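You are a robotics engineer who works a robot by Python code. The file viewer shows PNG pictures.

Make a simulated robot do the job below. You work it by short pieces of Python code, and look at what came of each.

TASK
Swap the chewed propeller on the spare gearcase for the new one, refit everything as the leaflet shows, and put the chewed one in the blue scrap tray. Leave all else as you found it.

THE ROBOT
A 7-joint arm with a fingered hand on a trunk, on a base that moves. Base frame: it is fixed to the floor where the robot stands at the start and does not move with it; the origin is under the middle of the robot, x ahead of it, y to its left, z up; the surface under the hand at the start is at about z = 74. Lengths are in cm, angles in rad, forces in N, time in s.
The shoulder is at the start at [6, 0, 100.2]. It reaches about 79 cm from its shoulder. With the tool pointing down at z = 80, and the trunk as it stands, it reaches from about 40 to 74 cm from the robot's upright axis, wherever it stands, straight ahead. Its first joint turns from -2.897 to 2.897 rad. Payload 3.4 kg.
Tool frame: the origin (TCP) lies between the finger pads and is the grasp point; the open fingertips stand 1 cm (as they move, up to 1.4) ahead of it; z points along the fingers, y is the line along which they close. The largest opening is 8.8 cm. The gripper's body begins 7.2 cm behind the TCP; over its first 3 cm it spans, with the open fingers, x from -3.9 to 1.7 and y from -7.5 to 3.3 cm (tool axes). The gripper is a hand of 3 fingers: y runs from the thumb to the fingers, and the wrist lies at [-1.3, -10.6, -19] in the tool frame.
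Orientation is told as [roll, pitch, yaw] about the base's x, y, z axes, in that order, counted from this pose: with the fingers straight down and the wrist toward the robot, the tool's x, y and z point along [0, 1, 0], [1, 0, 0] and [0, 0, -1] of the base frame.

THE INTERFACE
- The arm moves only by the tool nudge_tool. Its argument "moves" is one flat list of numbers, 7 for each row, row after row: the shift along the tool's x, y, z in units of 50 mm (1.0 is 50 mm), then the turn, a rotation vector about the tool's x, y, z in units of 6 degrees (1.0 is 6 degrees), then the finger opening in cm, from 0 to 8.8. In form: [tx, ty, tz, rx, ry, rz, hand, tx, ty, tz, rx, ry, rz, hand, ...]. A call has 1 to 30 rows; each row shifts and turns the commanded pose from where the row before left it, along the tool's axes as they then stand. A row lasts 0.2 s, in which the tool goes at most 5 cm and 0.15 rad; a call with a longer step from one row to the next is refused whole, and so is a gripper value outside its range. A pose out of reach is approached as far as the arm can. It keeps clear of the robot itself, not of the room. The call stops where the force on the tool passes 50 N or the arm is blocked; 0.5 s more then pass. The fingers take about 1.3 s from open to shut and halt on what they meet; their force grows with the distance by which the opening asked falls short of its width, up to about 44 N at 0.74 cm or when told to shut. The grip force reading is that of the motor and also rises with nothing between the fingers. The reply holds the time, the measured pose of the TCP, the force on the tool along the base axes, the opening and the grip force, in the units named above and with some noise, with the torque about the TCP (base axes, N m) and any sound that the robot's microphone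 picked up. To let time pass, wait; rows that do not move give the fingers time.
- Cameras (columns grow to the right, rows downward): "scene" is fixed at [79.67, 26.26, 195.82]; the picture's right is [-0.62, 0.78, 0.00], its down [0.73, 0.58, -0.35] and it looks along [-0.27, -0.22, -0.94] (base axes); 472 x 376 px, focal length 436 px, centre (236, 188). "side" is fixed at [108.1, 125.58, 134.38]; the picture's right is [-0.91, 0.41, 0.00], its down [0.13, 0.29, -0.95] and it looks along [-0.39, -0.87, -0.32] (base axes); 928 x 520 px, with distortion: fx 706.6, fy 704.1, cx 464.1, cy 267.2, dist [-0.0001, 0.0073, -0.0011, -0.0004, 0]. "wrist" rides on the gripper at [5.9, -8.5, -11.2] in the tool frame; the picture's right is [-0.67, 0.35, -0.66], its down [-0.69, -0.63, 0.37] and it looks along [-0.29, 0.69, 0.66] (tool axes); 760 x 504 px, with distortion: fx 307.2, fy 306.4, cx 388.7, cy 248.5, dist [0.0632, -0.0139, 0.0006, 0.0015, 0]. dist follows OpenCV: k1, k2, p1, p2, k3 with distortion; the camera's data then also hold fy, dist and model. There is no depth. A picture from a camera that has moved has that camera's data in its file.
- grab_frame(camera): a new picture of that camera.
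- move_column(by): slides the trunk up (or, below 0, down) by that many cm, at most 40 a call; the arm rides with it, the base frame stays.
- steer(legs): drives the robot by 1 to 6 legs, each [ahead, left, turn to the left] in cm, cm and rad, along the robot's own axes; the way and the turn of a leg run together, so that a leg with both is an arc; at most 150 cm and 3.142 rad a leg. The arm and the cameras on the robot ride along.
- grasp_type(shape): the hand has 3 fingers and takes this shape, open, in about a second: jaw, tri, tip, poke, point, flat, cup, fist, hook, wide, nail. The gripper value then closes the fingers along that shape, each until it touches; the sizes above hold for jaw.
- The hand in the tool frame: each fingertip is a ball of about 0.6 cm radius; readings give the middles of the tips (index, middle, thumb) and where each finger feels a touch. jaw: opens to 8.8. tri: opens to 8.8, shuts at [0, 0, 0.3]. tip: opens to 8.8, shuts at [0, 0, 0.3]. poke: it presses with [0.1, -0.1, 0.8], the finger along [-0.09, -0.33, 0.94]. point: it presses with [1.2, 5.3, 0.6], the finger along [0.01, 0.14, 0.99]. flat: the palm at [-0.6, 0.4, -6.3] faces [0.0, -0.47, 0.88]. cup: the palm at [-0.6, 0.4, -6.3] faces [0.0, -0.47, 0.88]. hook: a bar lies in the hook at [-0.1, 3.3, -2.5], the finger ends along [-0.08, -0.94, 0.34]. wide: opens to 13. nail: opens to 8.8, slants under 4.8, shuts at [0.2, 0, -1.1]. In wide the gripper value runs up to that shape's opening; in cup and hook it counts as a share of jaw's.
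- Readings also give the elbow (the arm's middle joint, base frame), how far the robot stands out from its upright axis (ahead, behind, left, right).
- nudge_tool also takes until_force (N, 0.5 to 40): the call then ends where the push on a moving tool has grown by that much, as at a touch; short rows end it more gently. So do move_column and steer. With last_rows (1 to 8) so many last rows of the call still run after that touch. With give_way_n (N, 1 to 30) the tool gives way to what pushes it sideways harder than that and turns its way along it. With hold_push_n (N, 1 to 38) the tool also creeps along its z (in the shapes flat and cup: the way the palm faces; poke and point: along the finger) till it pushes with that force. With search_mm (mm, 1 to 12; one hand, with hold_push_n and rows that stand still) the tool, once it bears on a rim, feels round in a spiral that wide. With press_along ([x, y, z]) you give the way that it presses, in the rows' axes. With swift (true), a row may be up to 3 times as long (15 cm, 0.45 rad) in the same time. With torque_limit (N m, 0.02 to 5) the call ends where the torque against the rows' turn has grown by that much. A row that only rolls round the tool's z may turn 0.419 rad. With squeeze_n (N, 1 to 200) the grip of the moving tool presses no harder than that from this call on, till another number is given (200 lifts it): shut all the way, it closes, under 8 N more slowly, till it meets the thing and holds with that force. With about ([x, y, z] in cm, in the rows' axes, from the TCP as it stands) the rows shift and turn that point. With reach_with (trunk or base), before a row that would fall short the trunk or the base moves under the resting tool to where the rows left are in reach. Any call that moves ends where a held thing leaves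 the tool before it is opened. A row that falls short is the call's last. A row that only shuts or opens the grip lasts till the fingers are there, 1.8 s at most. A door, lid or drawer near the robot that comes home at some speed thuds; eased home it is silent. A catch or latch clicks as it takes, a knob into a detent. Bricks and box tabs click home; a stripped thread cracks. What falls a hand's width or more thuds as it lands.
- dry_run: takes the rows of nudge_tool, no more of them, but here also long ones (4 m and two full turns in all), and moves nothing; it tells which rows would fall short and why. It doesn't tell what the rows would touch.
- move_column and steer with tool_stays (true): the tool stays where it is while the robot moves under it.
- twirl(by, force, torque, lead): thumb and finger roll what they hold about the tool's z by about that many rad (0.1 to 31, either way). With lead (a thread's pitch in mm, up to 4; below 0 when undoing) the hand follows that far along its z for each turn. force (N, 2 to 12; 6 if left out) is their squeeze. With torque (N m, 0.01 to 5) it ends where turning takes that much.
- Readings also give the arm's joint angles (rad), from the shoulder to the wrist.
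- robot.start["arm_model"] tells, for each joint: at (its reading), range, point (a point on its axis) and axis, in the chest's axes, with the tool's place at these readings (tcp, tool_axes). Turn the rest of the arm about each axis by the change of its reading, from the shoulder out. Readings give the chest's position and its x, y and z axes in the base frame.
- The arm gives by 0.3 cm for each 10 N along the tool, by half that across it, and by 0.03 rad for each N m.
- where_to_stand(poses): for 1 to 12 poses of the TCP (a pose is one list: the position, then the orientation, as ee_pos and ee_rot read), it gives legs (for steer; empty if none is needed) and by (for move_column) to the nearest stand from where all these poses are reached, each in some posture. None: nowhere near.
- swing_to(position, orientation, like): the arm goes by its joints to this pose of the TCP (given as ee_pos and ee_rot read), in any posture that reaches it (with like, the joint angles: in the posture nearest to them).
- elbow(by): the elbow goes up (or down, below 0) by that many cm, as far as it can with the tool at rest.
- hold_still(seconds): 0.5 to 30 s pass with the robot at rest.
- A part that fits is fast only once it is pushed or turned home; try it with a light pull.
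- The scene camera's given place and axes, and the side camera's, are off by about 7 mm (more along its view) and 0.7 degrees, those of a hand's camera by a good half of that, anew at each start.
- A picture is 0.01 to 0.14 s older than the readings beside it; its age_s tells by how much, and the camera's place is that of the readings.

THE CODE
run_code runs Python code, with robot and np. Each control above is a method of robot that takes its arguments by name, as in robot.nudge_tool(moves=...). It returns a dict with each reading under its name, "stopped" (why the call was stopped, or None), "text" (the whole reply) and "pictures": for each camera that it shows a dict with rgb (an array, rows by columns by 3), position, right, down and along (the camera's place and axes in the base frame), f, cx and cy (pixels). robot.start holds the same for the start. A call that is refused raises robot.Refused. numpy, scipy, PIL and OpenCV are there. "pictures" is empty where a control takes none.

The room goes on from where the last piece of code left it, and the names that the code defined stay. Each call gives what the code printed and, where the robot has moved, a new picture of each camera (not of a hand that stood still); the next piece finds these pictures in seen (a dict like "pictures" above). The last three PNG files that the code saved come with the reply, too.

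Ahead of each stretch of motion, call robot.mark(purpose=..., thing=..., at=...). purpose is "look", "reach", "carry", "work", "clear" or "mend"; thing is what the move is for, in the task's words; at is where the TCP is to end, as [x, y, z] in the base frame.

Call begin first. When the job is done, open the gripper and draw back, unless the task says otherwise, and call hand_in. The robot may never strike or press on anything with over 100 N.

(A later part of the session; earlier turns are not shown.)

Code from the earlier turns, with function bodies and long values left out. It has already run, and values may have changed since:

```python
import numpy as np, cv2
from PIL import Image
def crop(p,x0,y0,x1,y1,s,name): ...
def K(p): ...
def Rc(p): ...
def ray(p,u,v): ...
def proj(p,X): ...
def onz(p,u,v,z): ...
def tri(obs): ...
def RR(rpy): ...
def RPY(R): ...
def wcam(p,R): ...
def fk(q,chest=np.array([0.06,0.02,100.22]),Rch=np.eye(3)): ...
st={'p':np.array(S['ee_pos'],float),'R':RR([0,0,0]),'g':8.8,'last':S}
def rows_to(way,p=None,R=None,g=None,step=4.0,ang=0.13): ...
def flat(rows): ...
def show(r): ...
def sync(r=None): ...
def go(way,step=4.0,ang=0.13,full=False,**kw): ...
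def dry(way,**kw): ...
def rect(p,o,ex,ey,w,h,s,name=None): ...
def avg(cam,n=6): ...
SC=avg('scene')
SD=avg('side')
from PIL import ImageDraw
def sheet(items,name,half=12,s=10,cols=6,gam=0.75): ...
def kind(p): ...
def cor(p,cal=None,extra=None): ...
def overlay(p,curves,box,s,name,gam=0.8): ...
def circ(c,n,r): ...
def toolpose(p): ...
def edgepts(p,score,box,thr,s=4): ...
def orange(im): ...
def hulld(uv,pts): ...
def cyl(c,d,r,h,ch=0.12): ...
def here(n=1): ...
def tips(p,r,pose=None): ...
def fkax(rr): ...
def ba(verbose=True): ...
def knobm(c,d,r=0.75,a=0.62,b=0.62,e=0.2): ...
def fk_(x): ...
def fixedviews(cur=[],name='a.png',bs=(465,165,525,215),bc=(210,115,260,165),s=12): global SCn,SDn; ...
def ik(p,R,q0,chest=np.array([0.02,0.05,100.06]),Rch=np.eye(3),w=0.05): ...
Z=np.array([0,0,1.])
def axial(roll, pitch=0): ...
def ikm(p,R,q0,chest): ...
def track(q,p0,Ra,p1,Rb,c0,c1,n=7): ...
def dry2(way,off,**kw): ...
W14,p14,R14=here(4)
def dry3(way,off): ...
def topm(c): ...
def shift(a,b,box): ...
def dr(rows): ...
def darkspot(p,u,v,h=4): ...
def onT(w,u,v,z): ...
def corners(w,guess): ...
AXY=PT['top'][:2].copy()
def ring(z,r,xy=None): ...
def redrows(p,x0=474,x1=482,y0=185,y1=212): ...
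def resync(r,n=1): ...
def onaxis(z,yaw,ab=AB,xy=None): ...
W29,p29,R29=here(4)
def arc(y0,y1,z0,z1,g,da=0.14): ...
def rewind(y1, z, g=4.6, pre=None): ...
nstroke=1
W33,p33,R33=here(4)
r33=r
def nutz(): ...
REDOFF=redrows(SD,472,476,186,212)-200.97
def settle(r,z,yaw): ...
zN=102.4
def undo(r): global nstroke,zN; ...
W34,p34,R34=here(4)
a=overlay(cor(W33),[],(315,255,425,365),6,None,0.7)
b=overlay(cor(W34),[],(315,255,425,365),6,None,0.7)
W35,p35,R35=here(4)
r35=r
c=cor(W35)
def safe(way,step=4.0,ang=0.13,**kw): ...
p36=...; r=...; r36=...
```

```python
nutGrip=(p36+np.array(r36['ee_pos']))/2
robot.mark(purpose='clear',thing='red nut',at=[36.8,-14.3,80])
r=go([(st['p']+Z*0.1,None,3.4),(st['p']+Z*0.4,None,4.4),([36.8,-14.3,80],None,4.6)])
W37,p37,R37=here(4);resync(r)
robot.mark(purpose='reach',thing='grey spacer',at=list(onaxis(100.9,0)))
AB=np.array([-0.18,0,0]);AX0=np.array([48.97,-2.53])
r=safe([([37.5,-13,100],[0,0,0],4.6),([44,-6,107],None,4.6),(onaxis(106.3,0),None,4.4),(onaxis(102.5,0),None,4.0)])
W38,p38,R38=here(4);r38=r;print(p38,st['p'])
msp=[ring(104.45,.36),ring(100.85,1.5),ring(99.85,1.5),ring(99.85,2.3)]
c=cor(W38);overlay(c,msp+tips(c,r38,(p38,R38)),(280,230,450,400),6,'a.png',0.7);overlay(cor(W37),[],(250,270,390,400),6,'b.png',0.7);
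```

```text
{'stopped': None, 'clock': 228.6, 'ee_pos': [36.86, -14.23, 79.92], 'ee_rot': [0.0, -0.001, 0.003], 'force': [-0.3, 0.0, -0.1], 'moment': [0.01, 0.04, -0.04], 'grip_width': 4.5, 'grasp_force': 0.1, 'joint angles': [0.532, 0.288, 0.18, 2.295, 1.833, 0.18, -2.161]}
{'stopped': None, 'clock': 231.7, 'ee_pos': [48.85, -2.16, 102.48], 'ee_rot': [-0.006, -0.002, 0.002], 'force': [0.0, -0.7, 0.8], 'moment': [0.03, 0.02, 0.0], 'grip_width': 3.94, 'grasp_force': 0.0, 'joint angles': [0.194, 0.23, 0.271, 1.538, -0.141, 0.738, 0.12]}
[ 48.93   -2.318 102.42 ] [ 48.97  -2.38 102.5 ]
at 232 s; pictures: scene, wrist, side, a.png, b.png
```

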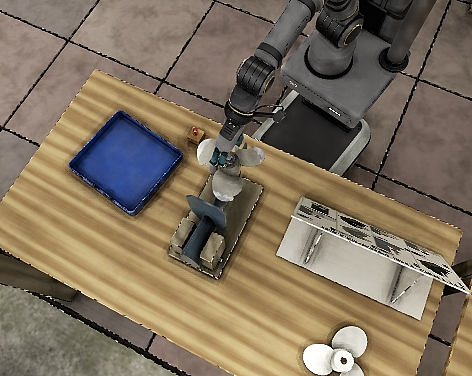

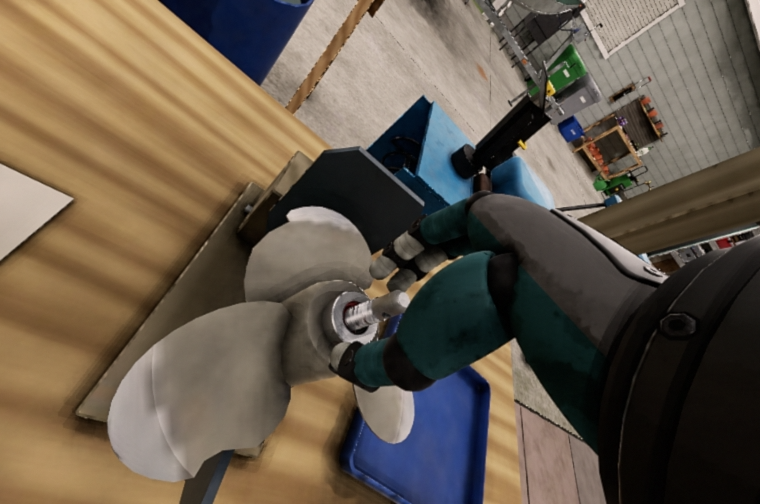

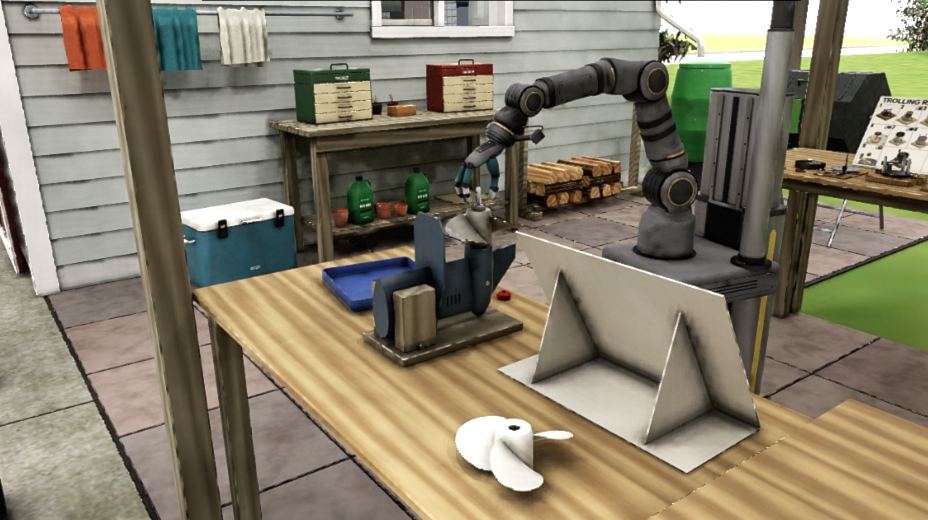

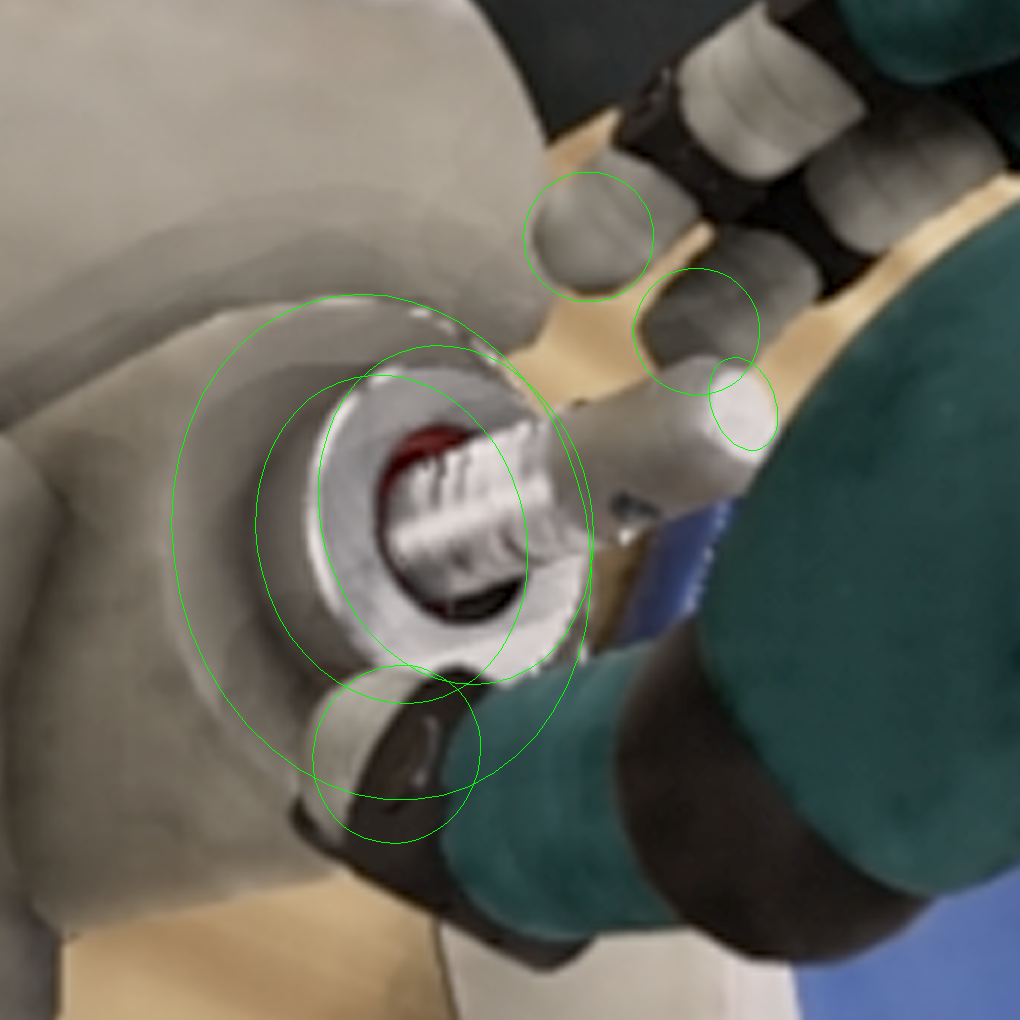

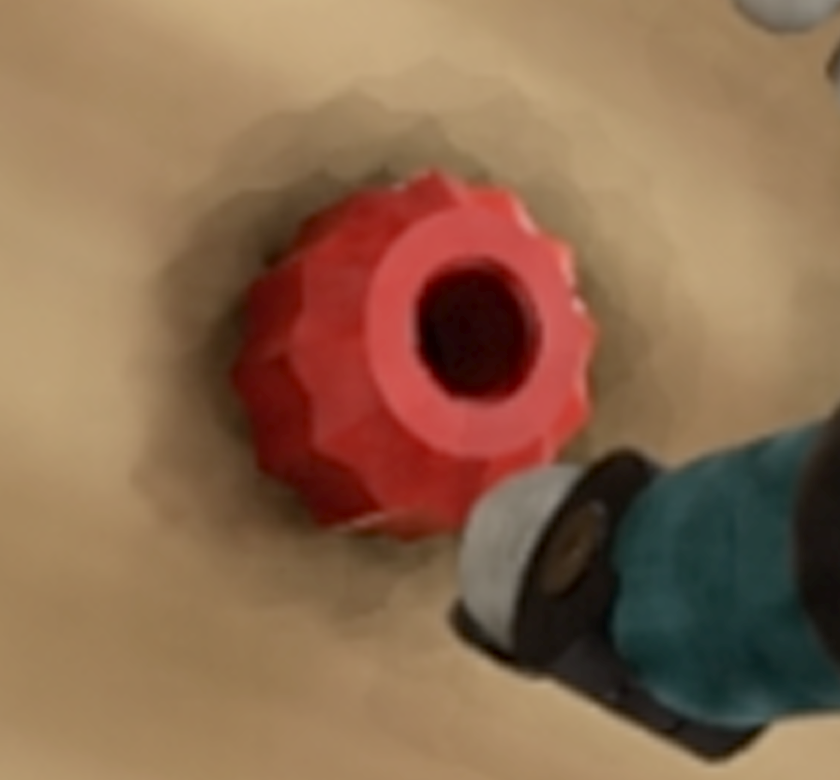

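```python
t=onT(W38,403.5,299.2,-2.02);t2=onT(W38,280+452/6,230+524/6,1.6);print(t,t2)
d=R38@np.r_[((t+t2)/2-AB)[:2],0];d[2]=0
a=st['p']+d
r=go([([a[0],a[1],101.6],None,3.3),([a[0],a[1],100.4],None,3.3,0.2)],until_force=2.5,full=True)
r=go([(st['p']+Z*0.03,None,3.3),(None,None,0.0)],squeeze_n=8,full=True)
W39,p39,R39=here(4);r39=r;print(p39,st['p'])
c=cor(W39);overlay(c,tips(c,r39,(p39,R39)),(300,240,440,380),7,'a.png',0.7);
```

```text
[-0.231  0.039 -2.02 ] [-0.174 -0.046  1.6  ]
clock: 233.9
ee_pos: [48.99, -2.42, 100.73]
ee_rot: [-0.006, -0.003, 0.002]
force: [0.6, 0.3, 2.8]
moment: [0.03, 0.04, 0.01]
grip_width: 3.26
grasp_force: 0.2
shape: jaw
fingertips: [[0.51, 2.18, 0.27], [-0.93, 2.19, 0.27], [-0.03, -2.28, 0.37]]
touch: [-, -, [0.28, -2.61, 0.93]]
joint angles: [0.19, 0.243, 0.265, 1.573, -0.148, 0.689, 0.127]
elbow: [7.4, -5.98, 124.1]
joints allow a turn about the tool's z of: [1.745, -1.571]
trunk travel left (down, up): [-46.6, 12.4]
robot x, y, heading: [-7.93, -4.39, 0.003]
stands out: [62.2, 27.1, 27.9, 27.9]
chest position: [-7.91, -4.98, 99.32]
chest axes: [[1.0, 0.0, 0.0003], [0.0, 1.0, -0.0006], [-0.0003, 0.0006, 1.0]]
stopped in row 7: the force on the tool changed by as much as was asked; the commanded pose now lies on the row's line, as far along as the tool got
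clock: 235.3
ee_pos: [48.83, -2.39, 100.84]
ee_rot: [-0.006, -0.002, 0.002]
force: [-1.1, 0.3, -0.3]
moment: [0.02, 0.02, -0.01]
grip_width: 2.41
grasp_force: 8.9
shape: jaw
fingertips: [[0.53, 1.75, 0.34], [-0.98, 1.82, 0.35], [-0.04, -1.76, 0.15]]
touch: [[0.3, 1.52, 0.32], [-0.77, 1.38, 0.35], [0.07, -1.5, 0.37]]
joint angles: [0.192, 0.239, 0.265, 1.578, -0.147, 0.689, 0.126]
elbow: [7.32, -5.9, 123.95]
joints allow a turn about the tool's z of: [1.745, -1.571]
trunk travel left (down, up): [-46.6, 12.4]
robot x, y, heading: [-7.93, -4.39, 0.003]
stands out: [61.8, 27.1, 27.9, 27.9]
chest position: [-7.92, -4.98, 99.32]
chest axes: [[1.0, 0.0, 0.0004], [0.0, 1.0, -0.0005], [-0.0004, 0.0005, 1.0]]
[ 48.943  -2.376 100.776] [ 48.99  -2.42 100.76]
at 235 s; pictures: scene, wrist, side, a.png
```

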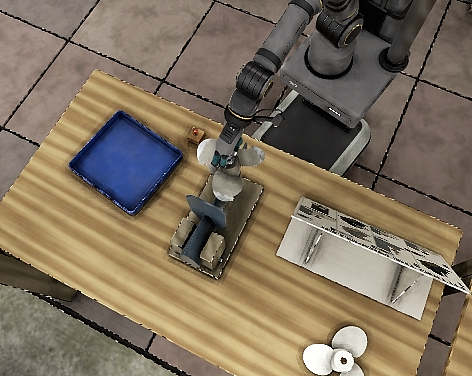

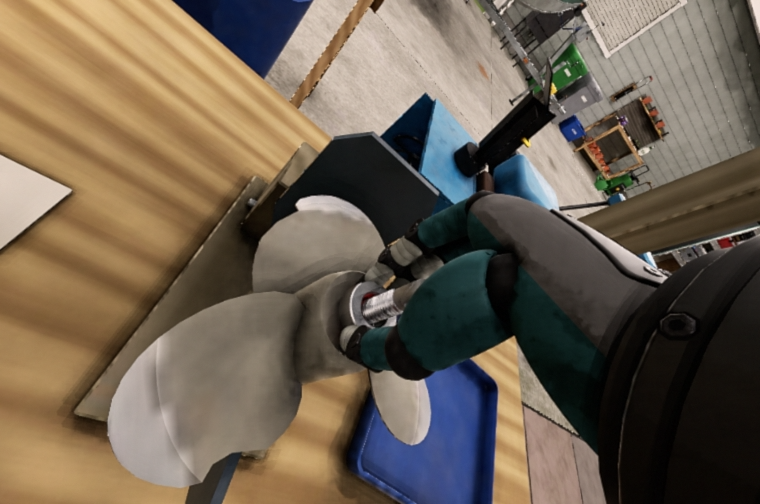

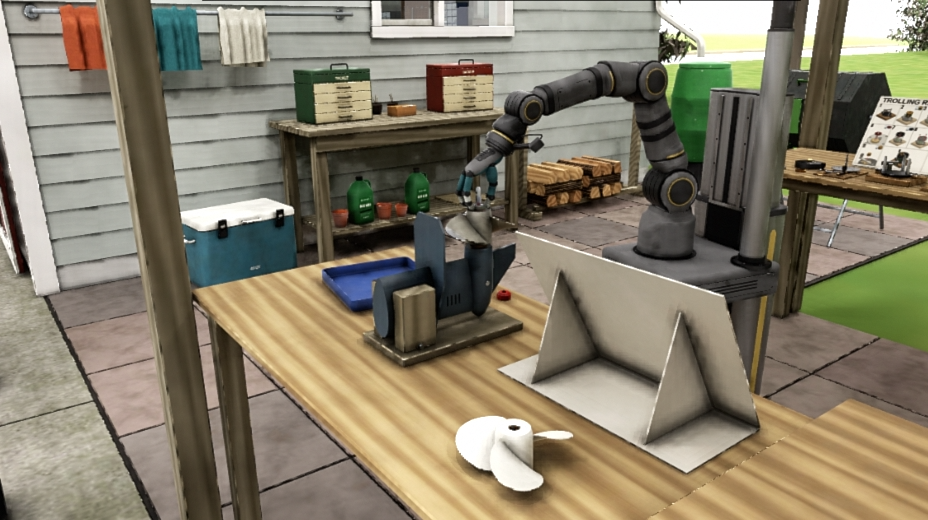

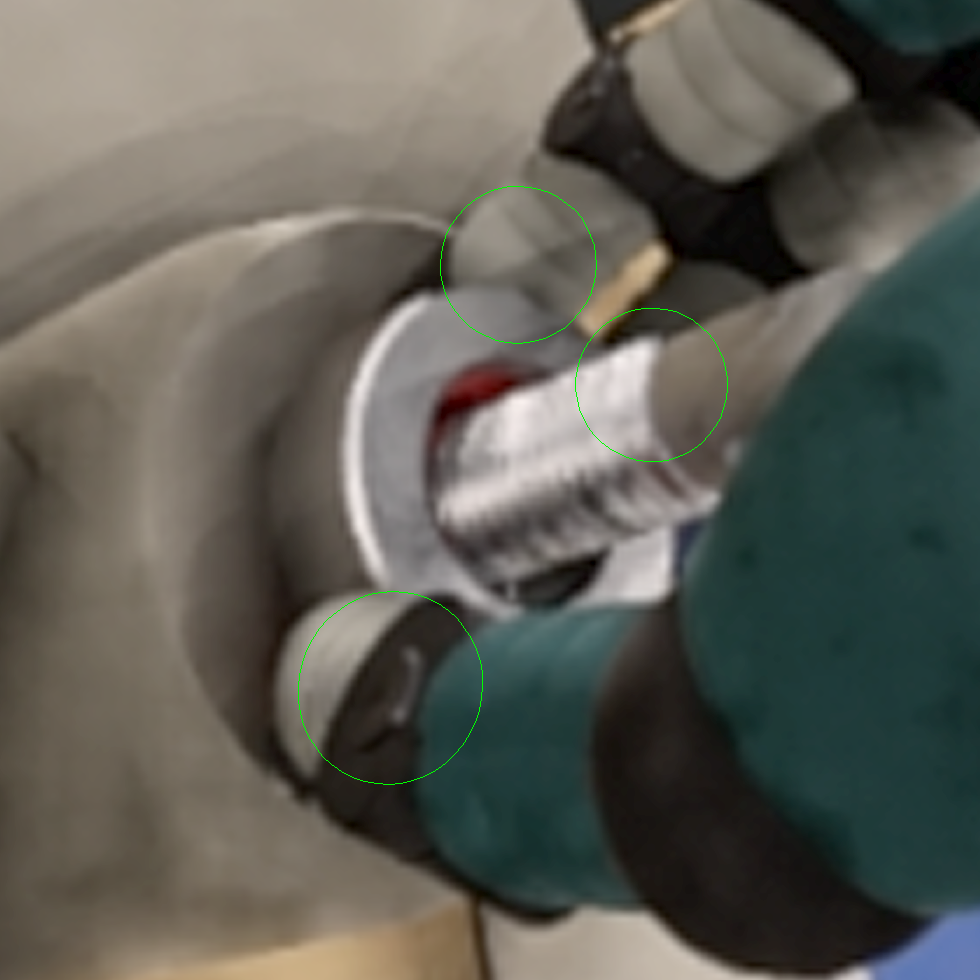

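```python
robot.mark(purpose='carry',thing='grey spacer',at=[41.3,-31,75.0])
spacerOn=st['p'].copy()
r=go([(st['p']+Z*1.0,None,0.0,0.4),(st['p']+Z*5.8,None,0.0,0.7)],until_force=4,full=True)
W40,p40,R40=here(4);r40=r;print(p40,st['p'])
c=cor(W40);overlay(c,[],(260,250,430,400),7,'a.png',0.7)
fixedviews(bs=(445,160,505,220),bc=(200,115,260,175),name='b.png')
```

```text
clock: 238.5
ee_pos: [48.98, -2.33, 106.61]
ee_rot: [-0.006, -0.002, 0.002]
force: [0.3, 0.2, -0.5]
moment: [-0.02, -0.01, 0.0]
grip_width: 2.45
grasp_force: 8.1
shape: jaw
fingertips: [[0.53, 1.75, 0.34], [-0.9, 1.85, 0.37], [-0.04, -1.76, 0.15]]
touch: [[0.28, 1.52, 0.35], [-0.7, 1.51, 0.33], [-0.01, -1.29, 0.16]]
joint angles: [0.187, 0.232, 0.271, 1.4, -0.129, 0.871, 0.105]
elbow: [7.02, -6.01, 124.18]
joints allow a turn about the tool's z of: [1.396, -1.396]
trunk travel left (down, up): [-46.6, 12.4]
robot x, y, heading: [-7.93, -4.39, 0.003]
stands out: [61.9, 27.1, 27.9, 27.9]
chest position: [-7.9, -4.98, 99.32]
chest axes: [[1.0, 0.0, 0.0002], [0.0, 1.0, -0.0005], [-0.0002, 0.0005, 1.0]]
[ 49.161  -2.324 106.739] [ 48.99  -2.42 106.56]
at 238 s; pictures: scene, wrist, side, a.png, b.png
```

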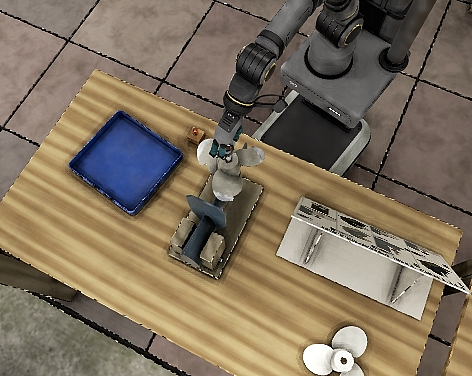

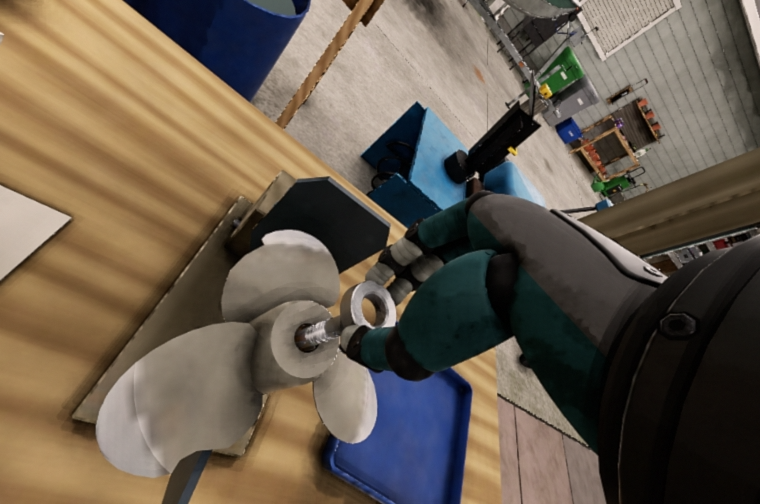

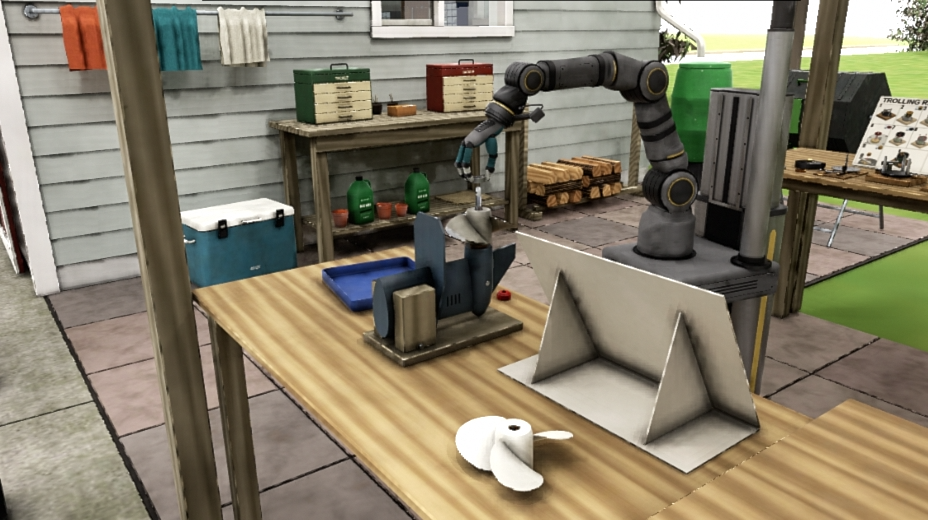

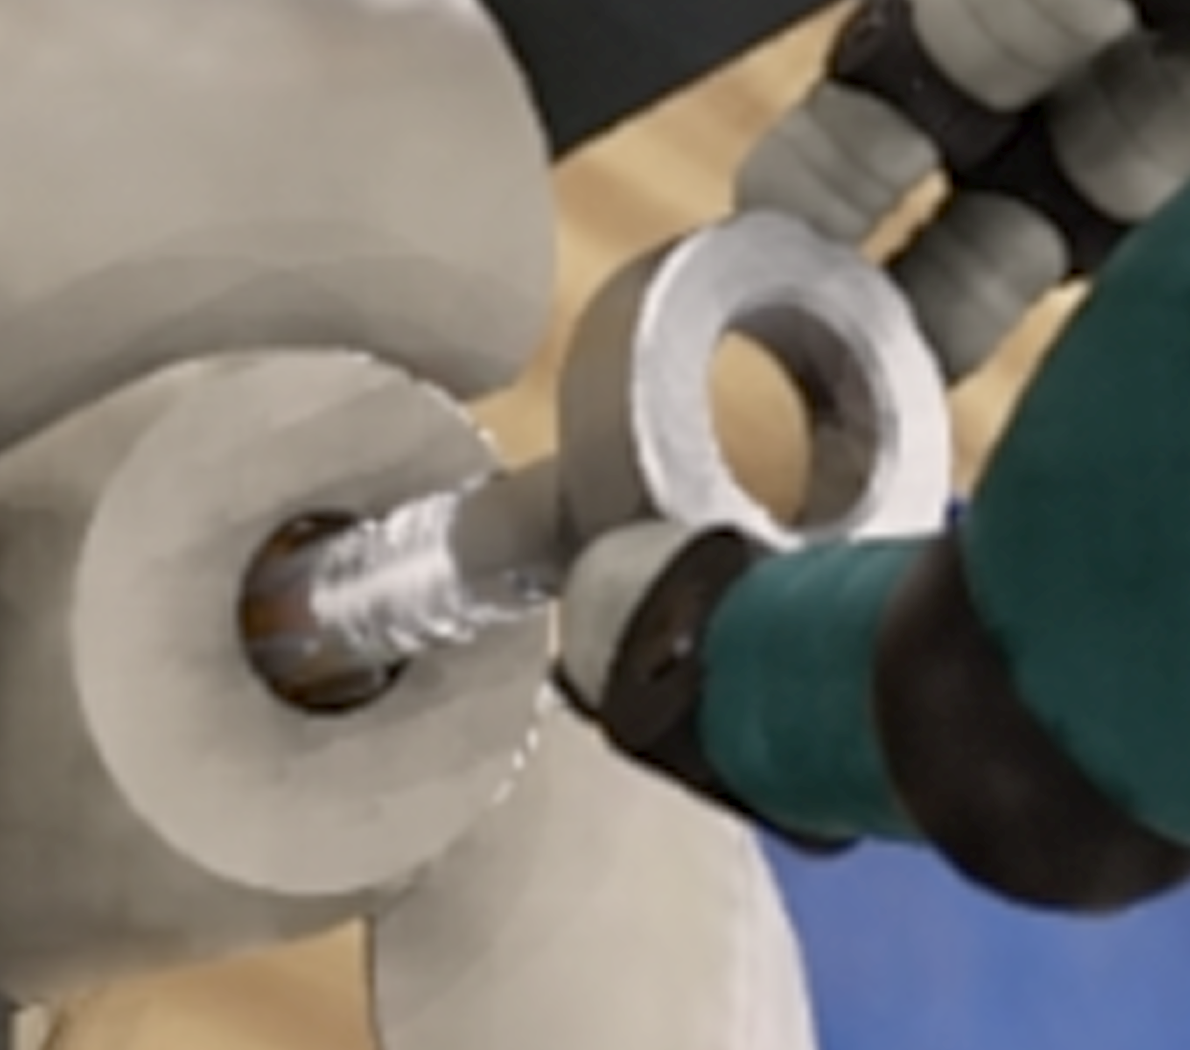

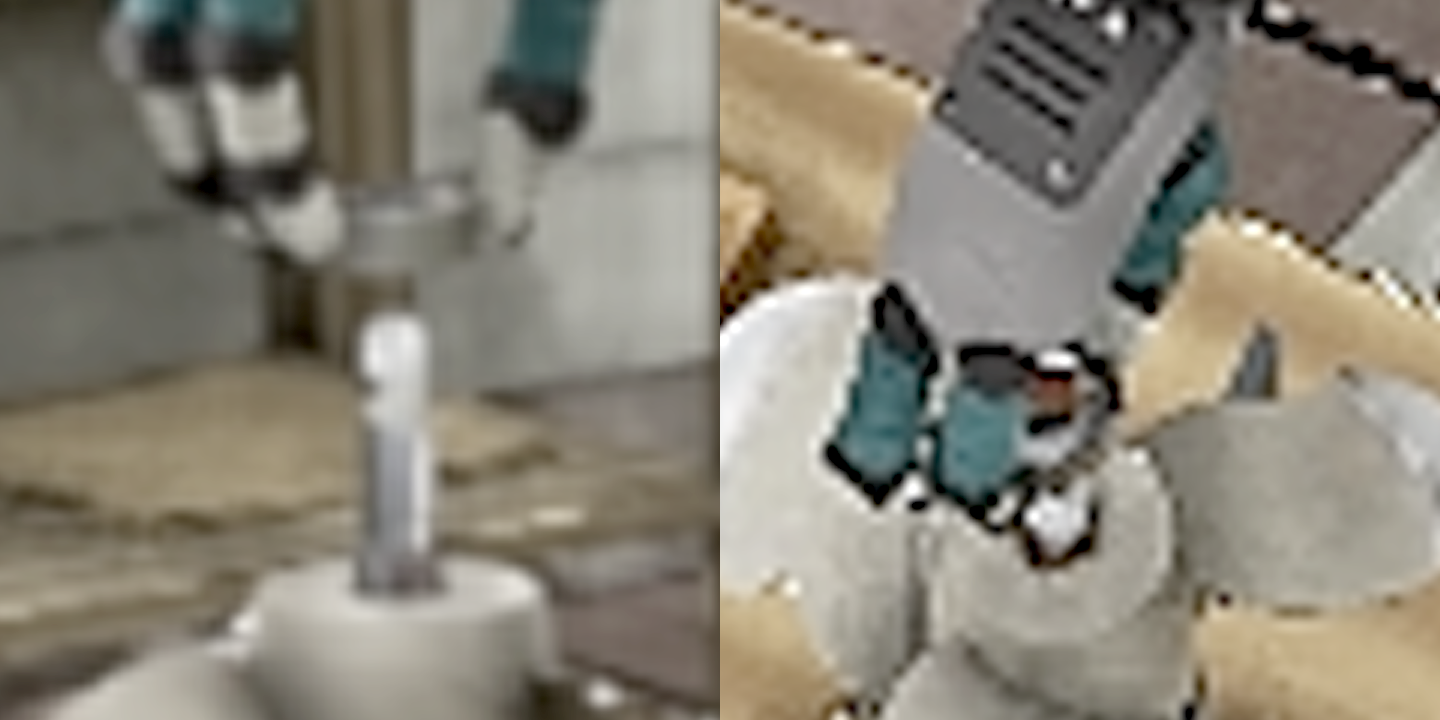

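```python
print([onz(cor(SC),u,v,77).round(1) for u,v in ((120,111),(183,152),(134,215),(68,166))])
r=safe([([46,-12,106],[0,0,-0.1]),([42,-26,98],[0,0,-0.25]),([41.3,-31.5,86],[0,0,-0.3]),([41.3,-31.5,76.3],None)])
if r:
    resync(r)
    r=go([([41.3,-31.5,74.4],None,0.0,0.25)],until_force=3,full=True)
    W41,p41,R41=here(4);r41=r;print(p41)
    overlay(cor(W41),[],(300,240,440,380),7,'a.png',0.7)
```

```text
[array([ 50.1, -46.3,  77. ]), array([ 48.3, -21.6,  77. ]), array([ 71.9, -19.4,  77. ]), array([ 73.2, -45.3,  77. ])]
{'stopped': None, 'clock': 242.1, 'ee_pos': [41.03, -31.15, 76.35], 'ee_rot': [0.004, 0.004, -0.308], 'force': [-1.2, 0.1, -1.1], 'moment': [0.0, -0.02, -0.02], 'grip_width': 2.38, 'grasp_force': 7.8, 'joint angles': [0.922, 0.696, 0.332, 1.806, 0.511, 0.082, -0.916]}
clock: 244.1
ee_pos: [41.23, -31.54, 75.01]
ee_rot: [0.004, 0.006, -0.308]
force: [0.6, 0.1, 2.2]
moment: [0.05, 0.03, 0.01]
grip_width: 2.32
grasp_force: 8.0
shape: jaw
fingertips: [[0.53, 1.75, 0.34], [-0.82, 1.74, 0.34], [-0.1, -1.83, 0.26]]
touch: [[0.29, 1.48, 0.34], [-0.67, 1.54, 0.28], [-0.02, -1.51, 0.34]]
joint angles: [0.935, 0.745, 0.347, 1.785, 0.499, 0.059, -0.929]
elbow: [10.69, -20.48, 116.38]
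joints allow a turn about the tool's z of: [2.443, -1.745]
trunk travel left (down, up): [-46.6, 12.4]
robot x, y, heading: [-7.93, -4.39, 0.003]
stands out: [53.8, 27.1, 27.9, 30.6]
chest position: [-7.91, -5.03, 99.32]
chest axes: [[1.0, 0.0, 0.0003], [0.0, 1.0, -0.0001], [-0.0003, 0.0001, 1.0]]
stopped in row 8: the force on the tool changed by as much as was asked; the commanded pose now lies on the row's line, as far along as the tool got
[ 41.349 -31.465  74.926]
at 244 s; pictures: scene, wrist, side, a.png
```

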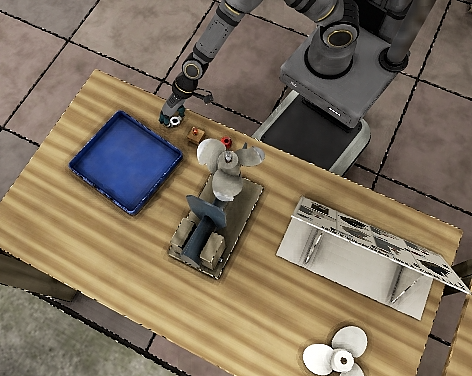

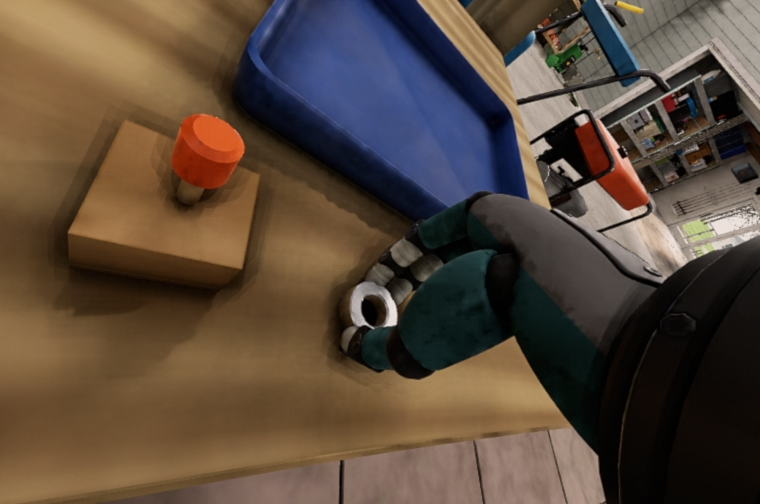

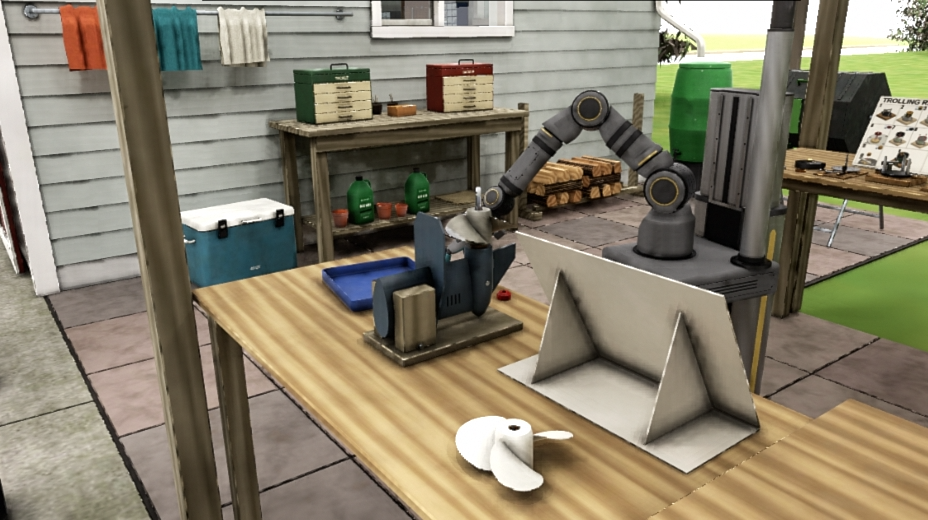

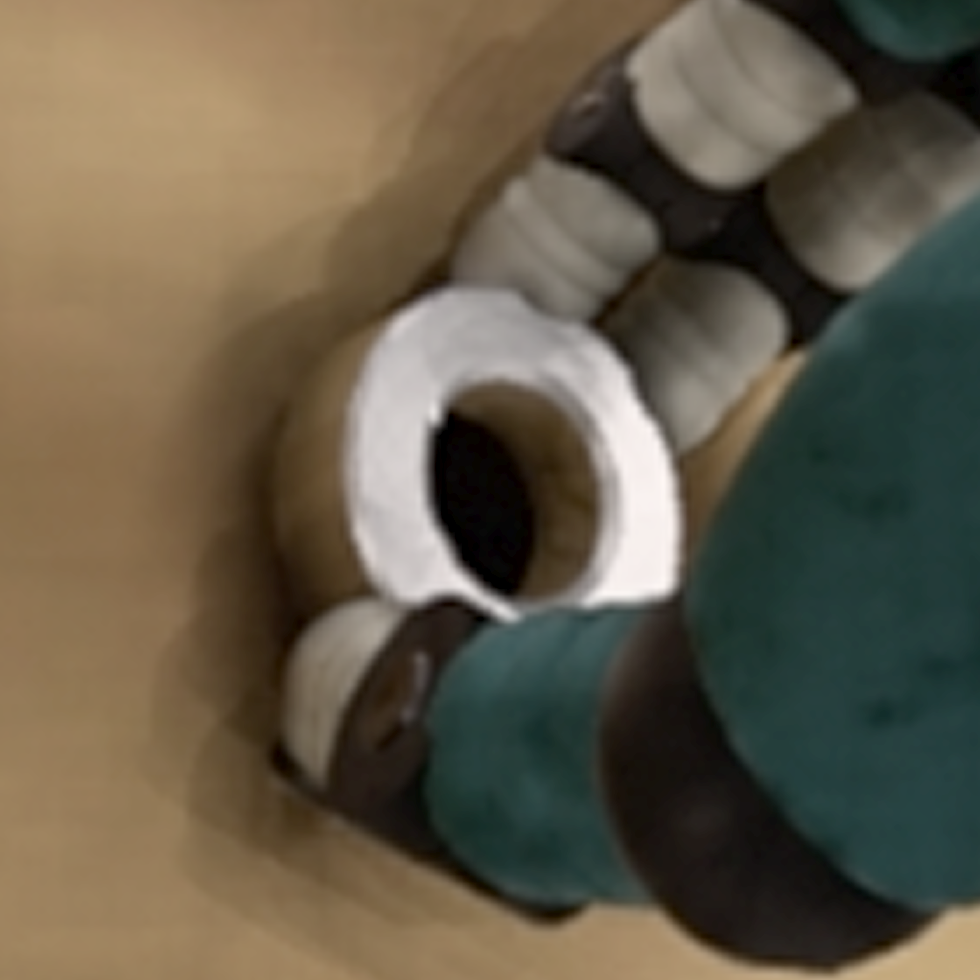

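```python
spGrip=(p41+np.array(r41['ee_pos']))/2
robot.mark(purpose='clear',thing='grey spacer',at=[41.3,-31.5,81])
r=go([(st['p']+Z*0.1,None,3.2),(st['p']+Z*0.4,None,4.2),([41.3,-31.5,81],None,5.5)])
W42,p42,R42=here(4);resync(r)
def unroll(w,c,rad,z0,z1,a0=-180,a1=180,s=40):
    A,Zs=np.meshgrid(np.radians(np.linspace(a0,a1,int((a1-a0)*3.5))),np.linspace(z1,z0,int((z1-z0)*s)))
    X=np.c_[c[0]+rad*np.cos(A.ravel()),c[1]+rad*np.sin(A.ravel()),Zs.ravel()];cw=cor(w)
    k,d=K(cw);q=(X-cw['position'])@Rc(cw);x=q[:,0]/q[:,2];y=q[:,1]/q[:,2];r2_=x*x+y*y;f=1+d[0]*r2_+d[1]*r2_**2
    u=k[0,0]*(x*f+2*d[2]*x*y+d[3]*(r2_+2*x*x))+k[0,2];v=k[1,1]*(y*f+d[2]*(r2_+2*y*y)+2*d[3]*x*y)+k[1,2]
    im=cv2.remap(w['rgb'],u.reshape(A.shape).astype(np.float32),v.reshape(A.shape).astype(np.float32),cv2.INTER_CUBIC)
    to=cw['position'][:2]-c[:2];vis=(np.cos(A)*to[0]+np.sin(A)*to[1])>rad;im[~vis]=0
    im=Image.fromarray((255*(im/255.)**0.75).astype(np.uint8));dd=ImageDraw.Draw(im)
    for a in range(a0,a1,30): dd.line([((a-a0)*3.5,0),((a-a0)*3.5,8)],fill=(0,255,0));dd.text(((a-a0)*3.5+2,8),str(a),fill=(0,255,0))
    for z in range(int(np.ceil(z0)),int(z1)+1): dd.line([(0,(z1-z)*s),(im.size[0],(z1-z)*s)],fill=(0,120,0)) if z%2==0 else None;dd.text((2,(z1-z)*s),str(z),fill=(0,255,255))
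    return np.array(im)
Image.fromarray(np.vstack([unroll(w,AXY,2.55,93,100.5,0,360) for w in (W29,W40,W14,W35)])).save('a.png')
SCn=avg('scene',6);SDn=avg('side',6)
im=rect(cor(SCn),[49+12,-2.5+12,97],[0,-1,0],[-1,0,0],24,24,25);im2=rect(cor(SCn),[66.66+12,48+12,77.8],[0,-1,0],[-1,0,0],24,24,25);Image.fromarray(np.hstack([im,im2])).save('b.png')
overlay(cor(SDn),[ring(z,2.55) for z in (99.85,98,96,94)],(440,195,510,260),14,'c.png');
```

```text
{'stopped': None, 'clock': 245.6, 'ee_pos': [41.35, -31.46, 80.92], 'ee_rot': [0.004, 0.004, -0.308], 'force': [-0.8, 0.4, 0.1], 'moment': [-0.03, -0.02, -0.01], 'grip_width': 5.65, 'grasp_force': 0.1, 'joint angles': [0.843, 0.567, 0.237, 1.803, 0.499, 0.206, -0.833]}
at 246 s; pictures: scene, wrist, side, a.png, b.png, c.png
```

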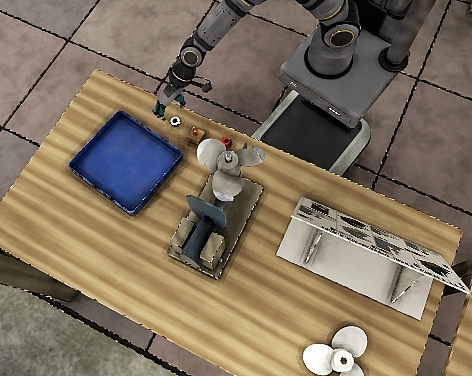

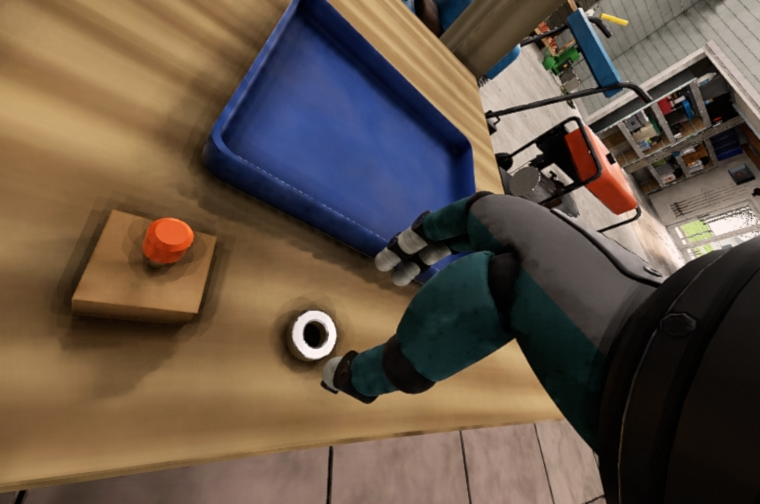

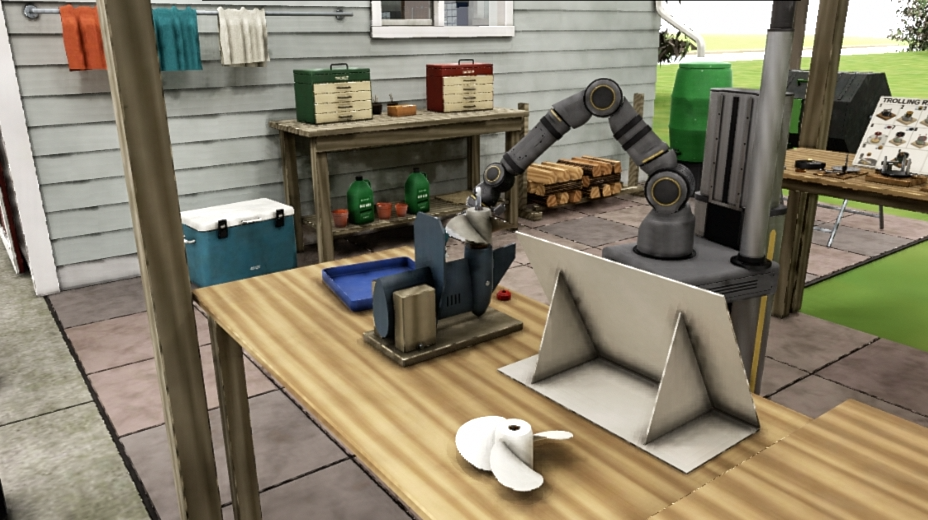

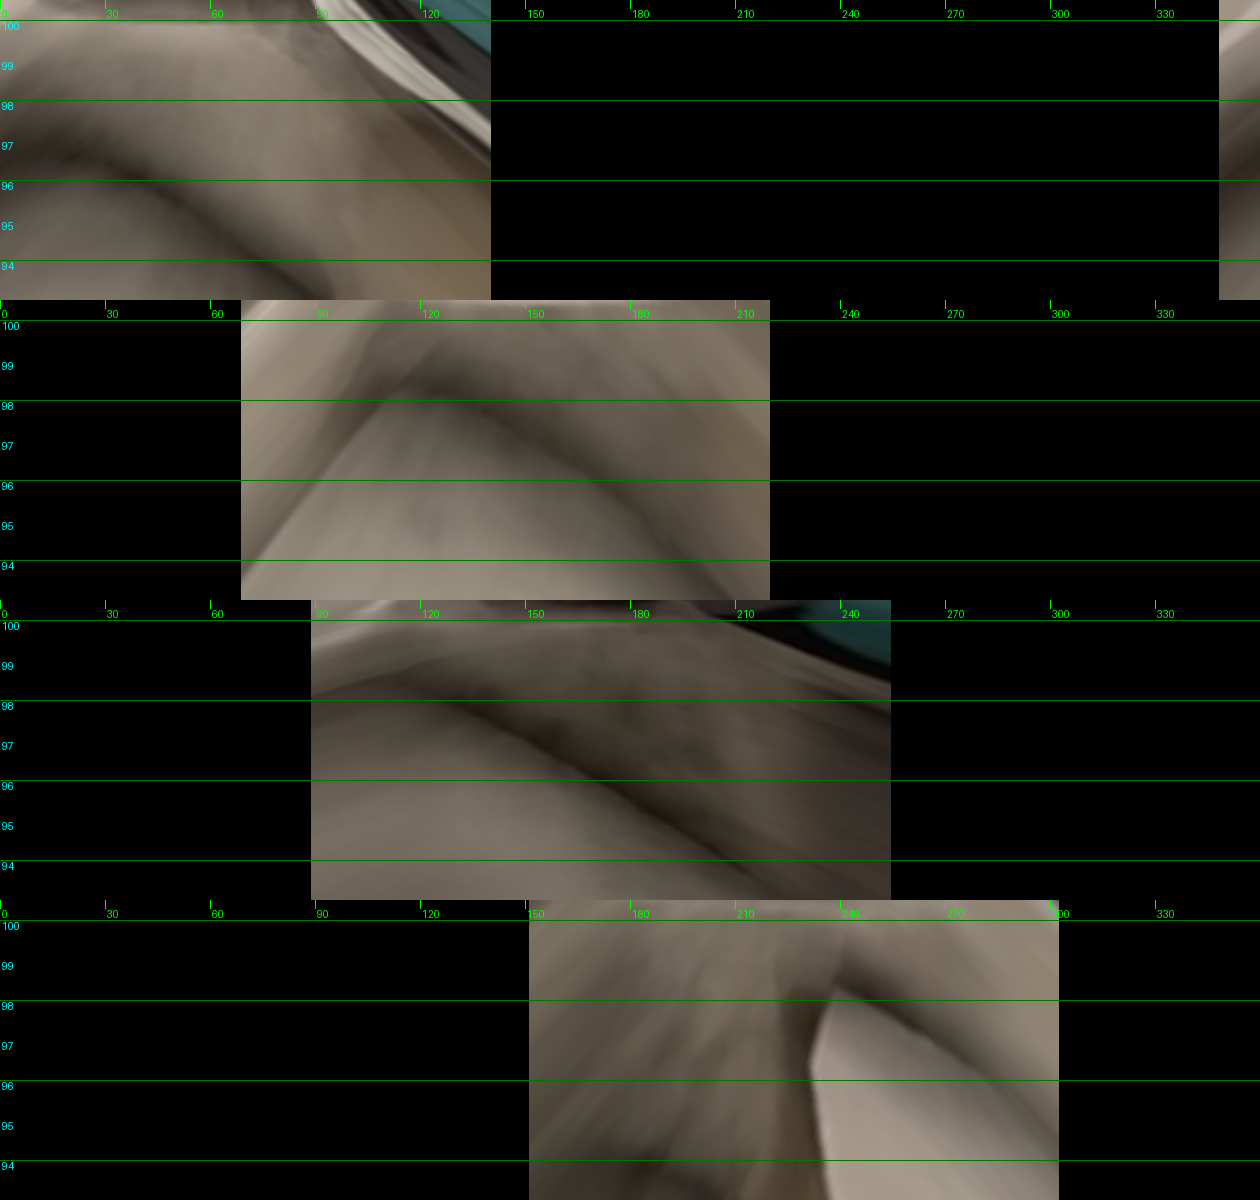

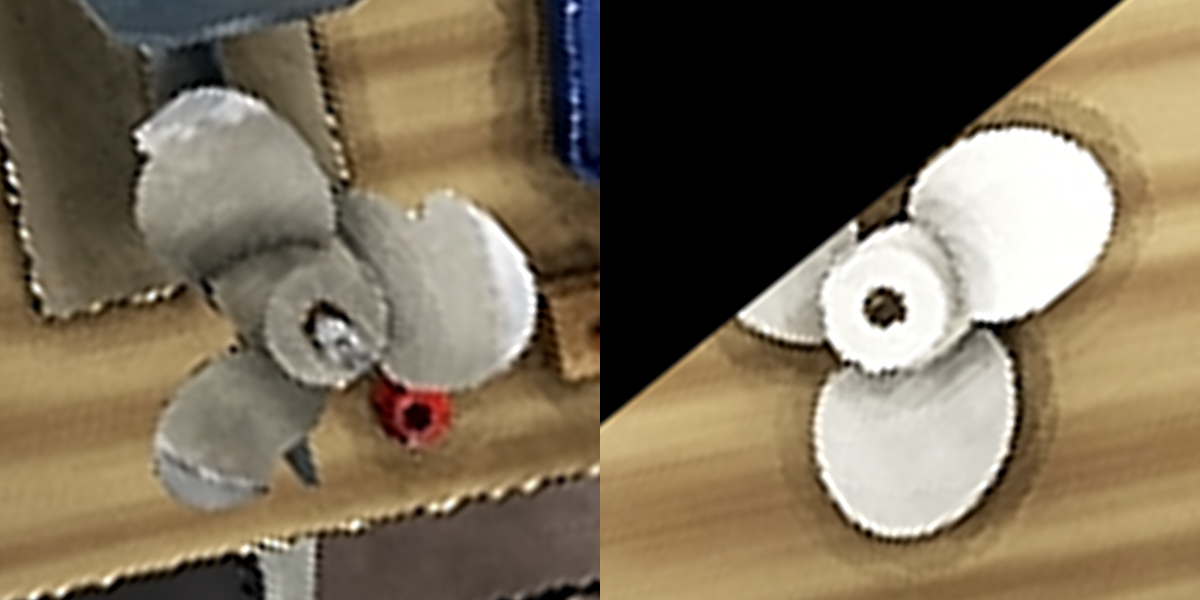

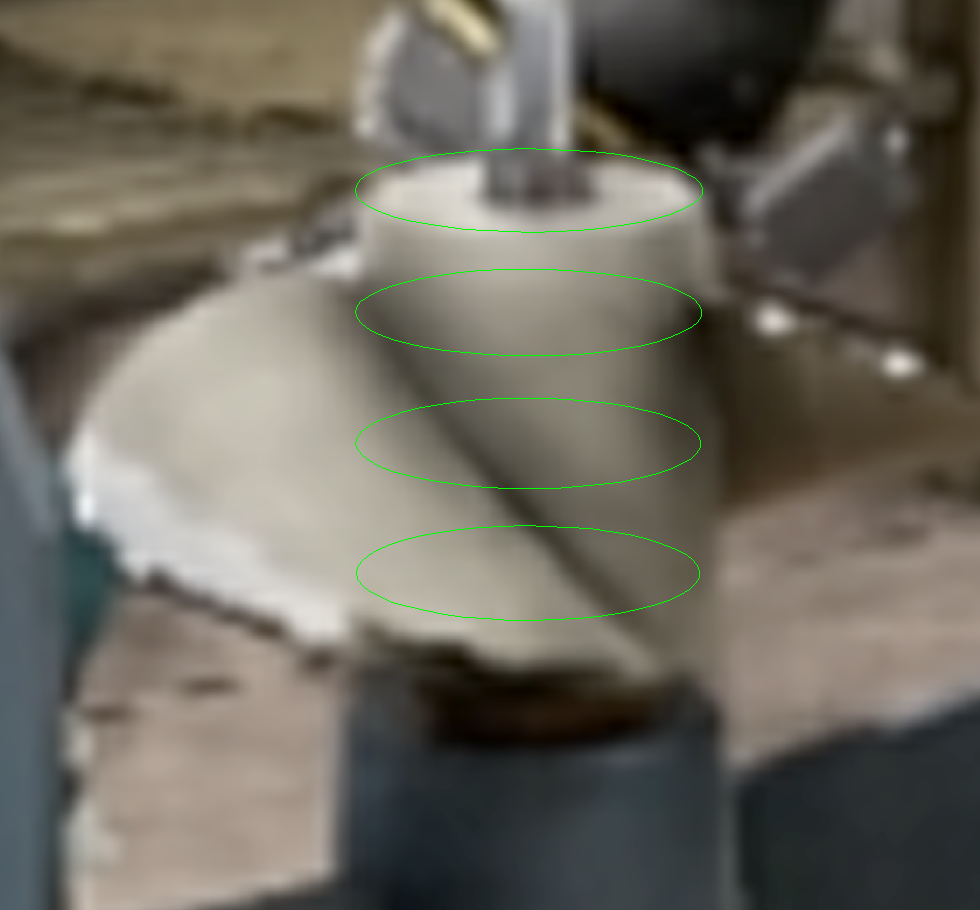

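```python
YO=-0.63
robot.mark(purpose='reach',thing='chewed propeller',at=list(onaxis(99.0,YO)))
r=safe([([40.5,-24,100],[0,0,-0.45],6.5),([40.9,-2.5,107.5],[0,0,YO],7.0)])
r=robot.steer(legs=[[8,0,0]]);show(r);print(r['robot x, y, heading']);resync(r)
r=safe([(onaxis(106.5,YO),[0,0,YO],7.0),(onaxis(102,YO),None,6.6)])
W43,p43,R43=here(4);r43=r;print(p43,st['p'])
c=cor(W43);overlay(c,[ring(104.45,.36),ring(99.85,2.3)]+tips(c,r43,(p43,R43)),(260,200,470,420),5,'a.png',0.7);
```

```text
{'stopped': None, 'clock': 248.7, 'ee_pos': [40.76, -2.35, 107.37], 'ee_rot': [-0.004, -0.007, -0.627], 'force': [0.7, -1.2, 0.3], 'moment': [-0.01, -0.03, 0.03], 'grip_width': 7.21, 'grasp_force': 0.1, 'joint angles': [-0.003, -0.016, 0.227, 1.667, -0.538, 1.096, 1.011]}
{'stopped': None, 'clock': 250.0, 'ee_pos': [48.75, -2.37, 107.42], 'ee_rot': [-0.004, -0.004, -0.627], 'force': [-0.1, 0.7, -0.3], 'moment': [0.0, 0.0, 0.01], 'grip_width': 7.21, 'grasp_force': 0.0, 'joint angles': [-0.002, -0.016, 0.227, 1.667, -0.536, 1.096, 1.009]}
[0.19, -4.71, -0.003]
{'stopped': None, 'clock': 251.3, 'ee_pos': [49.15, -2.4, 101.86], 'ee_rot': [-0.004, -0.004, -0.627], 'force': [0.0, 0.6, 0.3], 'moment': [0.01, -0.02, -0.01], 'grip_width': 6.65, 'grasp_force': 0.0, 'joint angles': [-0.003, 0.005, 0.225, 1.819, -0.599, 0.949, 1.119]}
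[ 49.132  -2.639 101.995] [ 49.058  -2.409 102.   ]
at 251 s; pictures: scene, wrist, side, a.png
```

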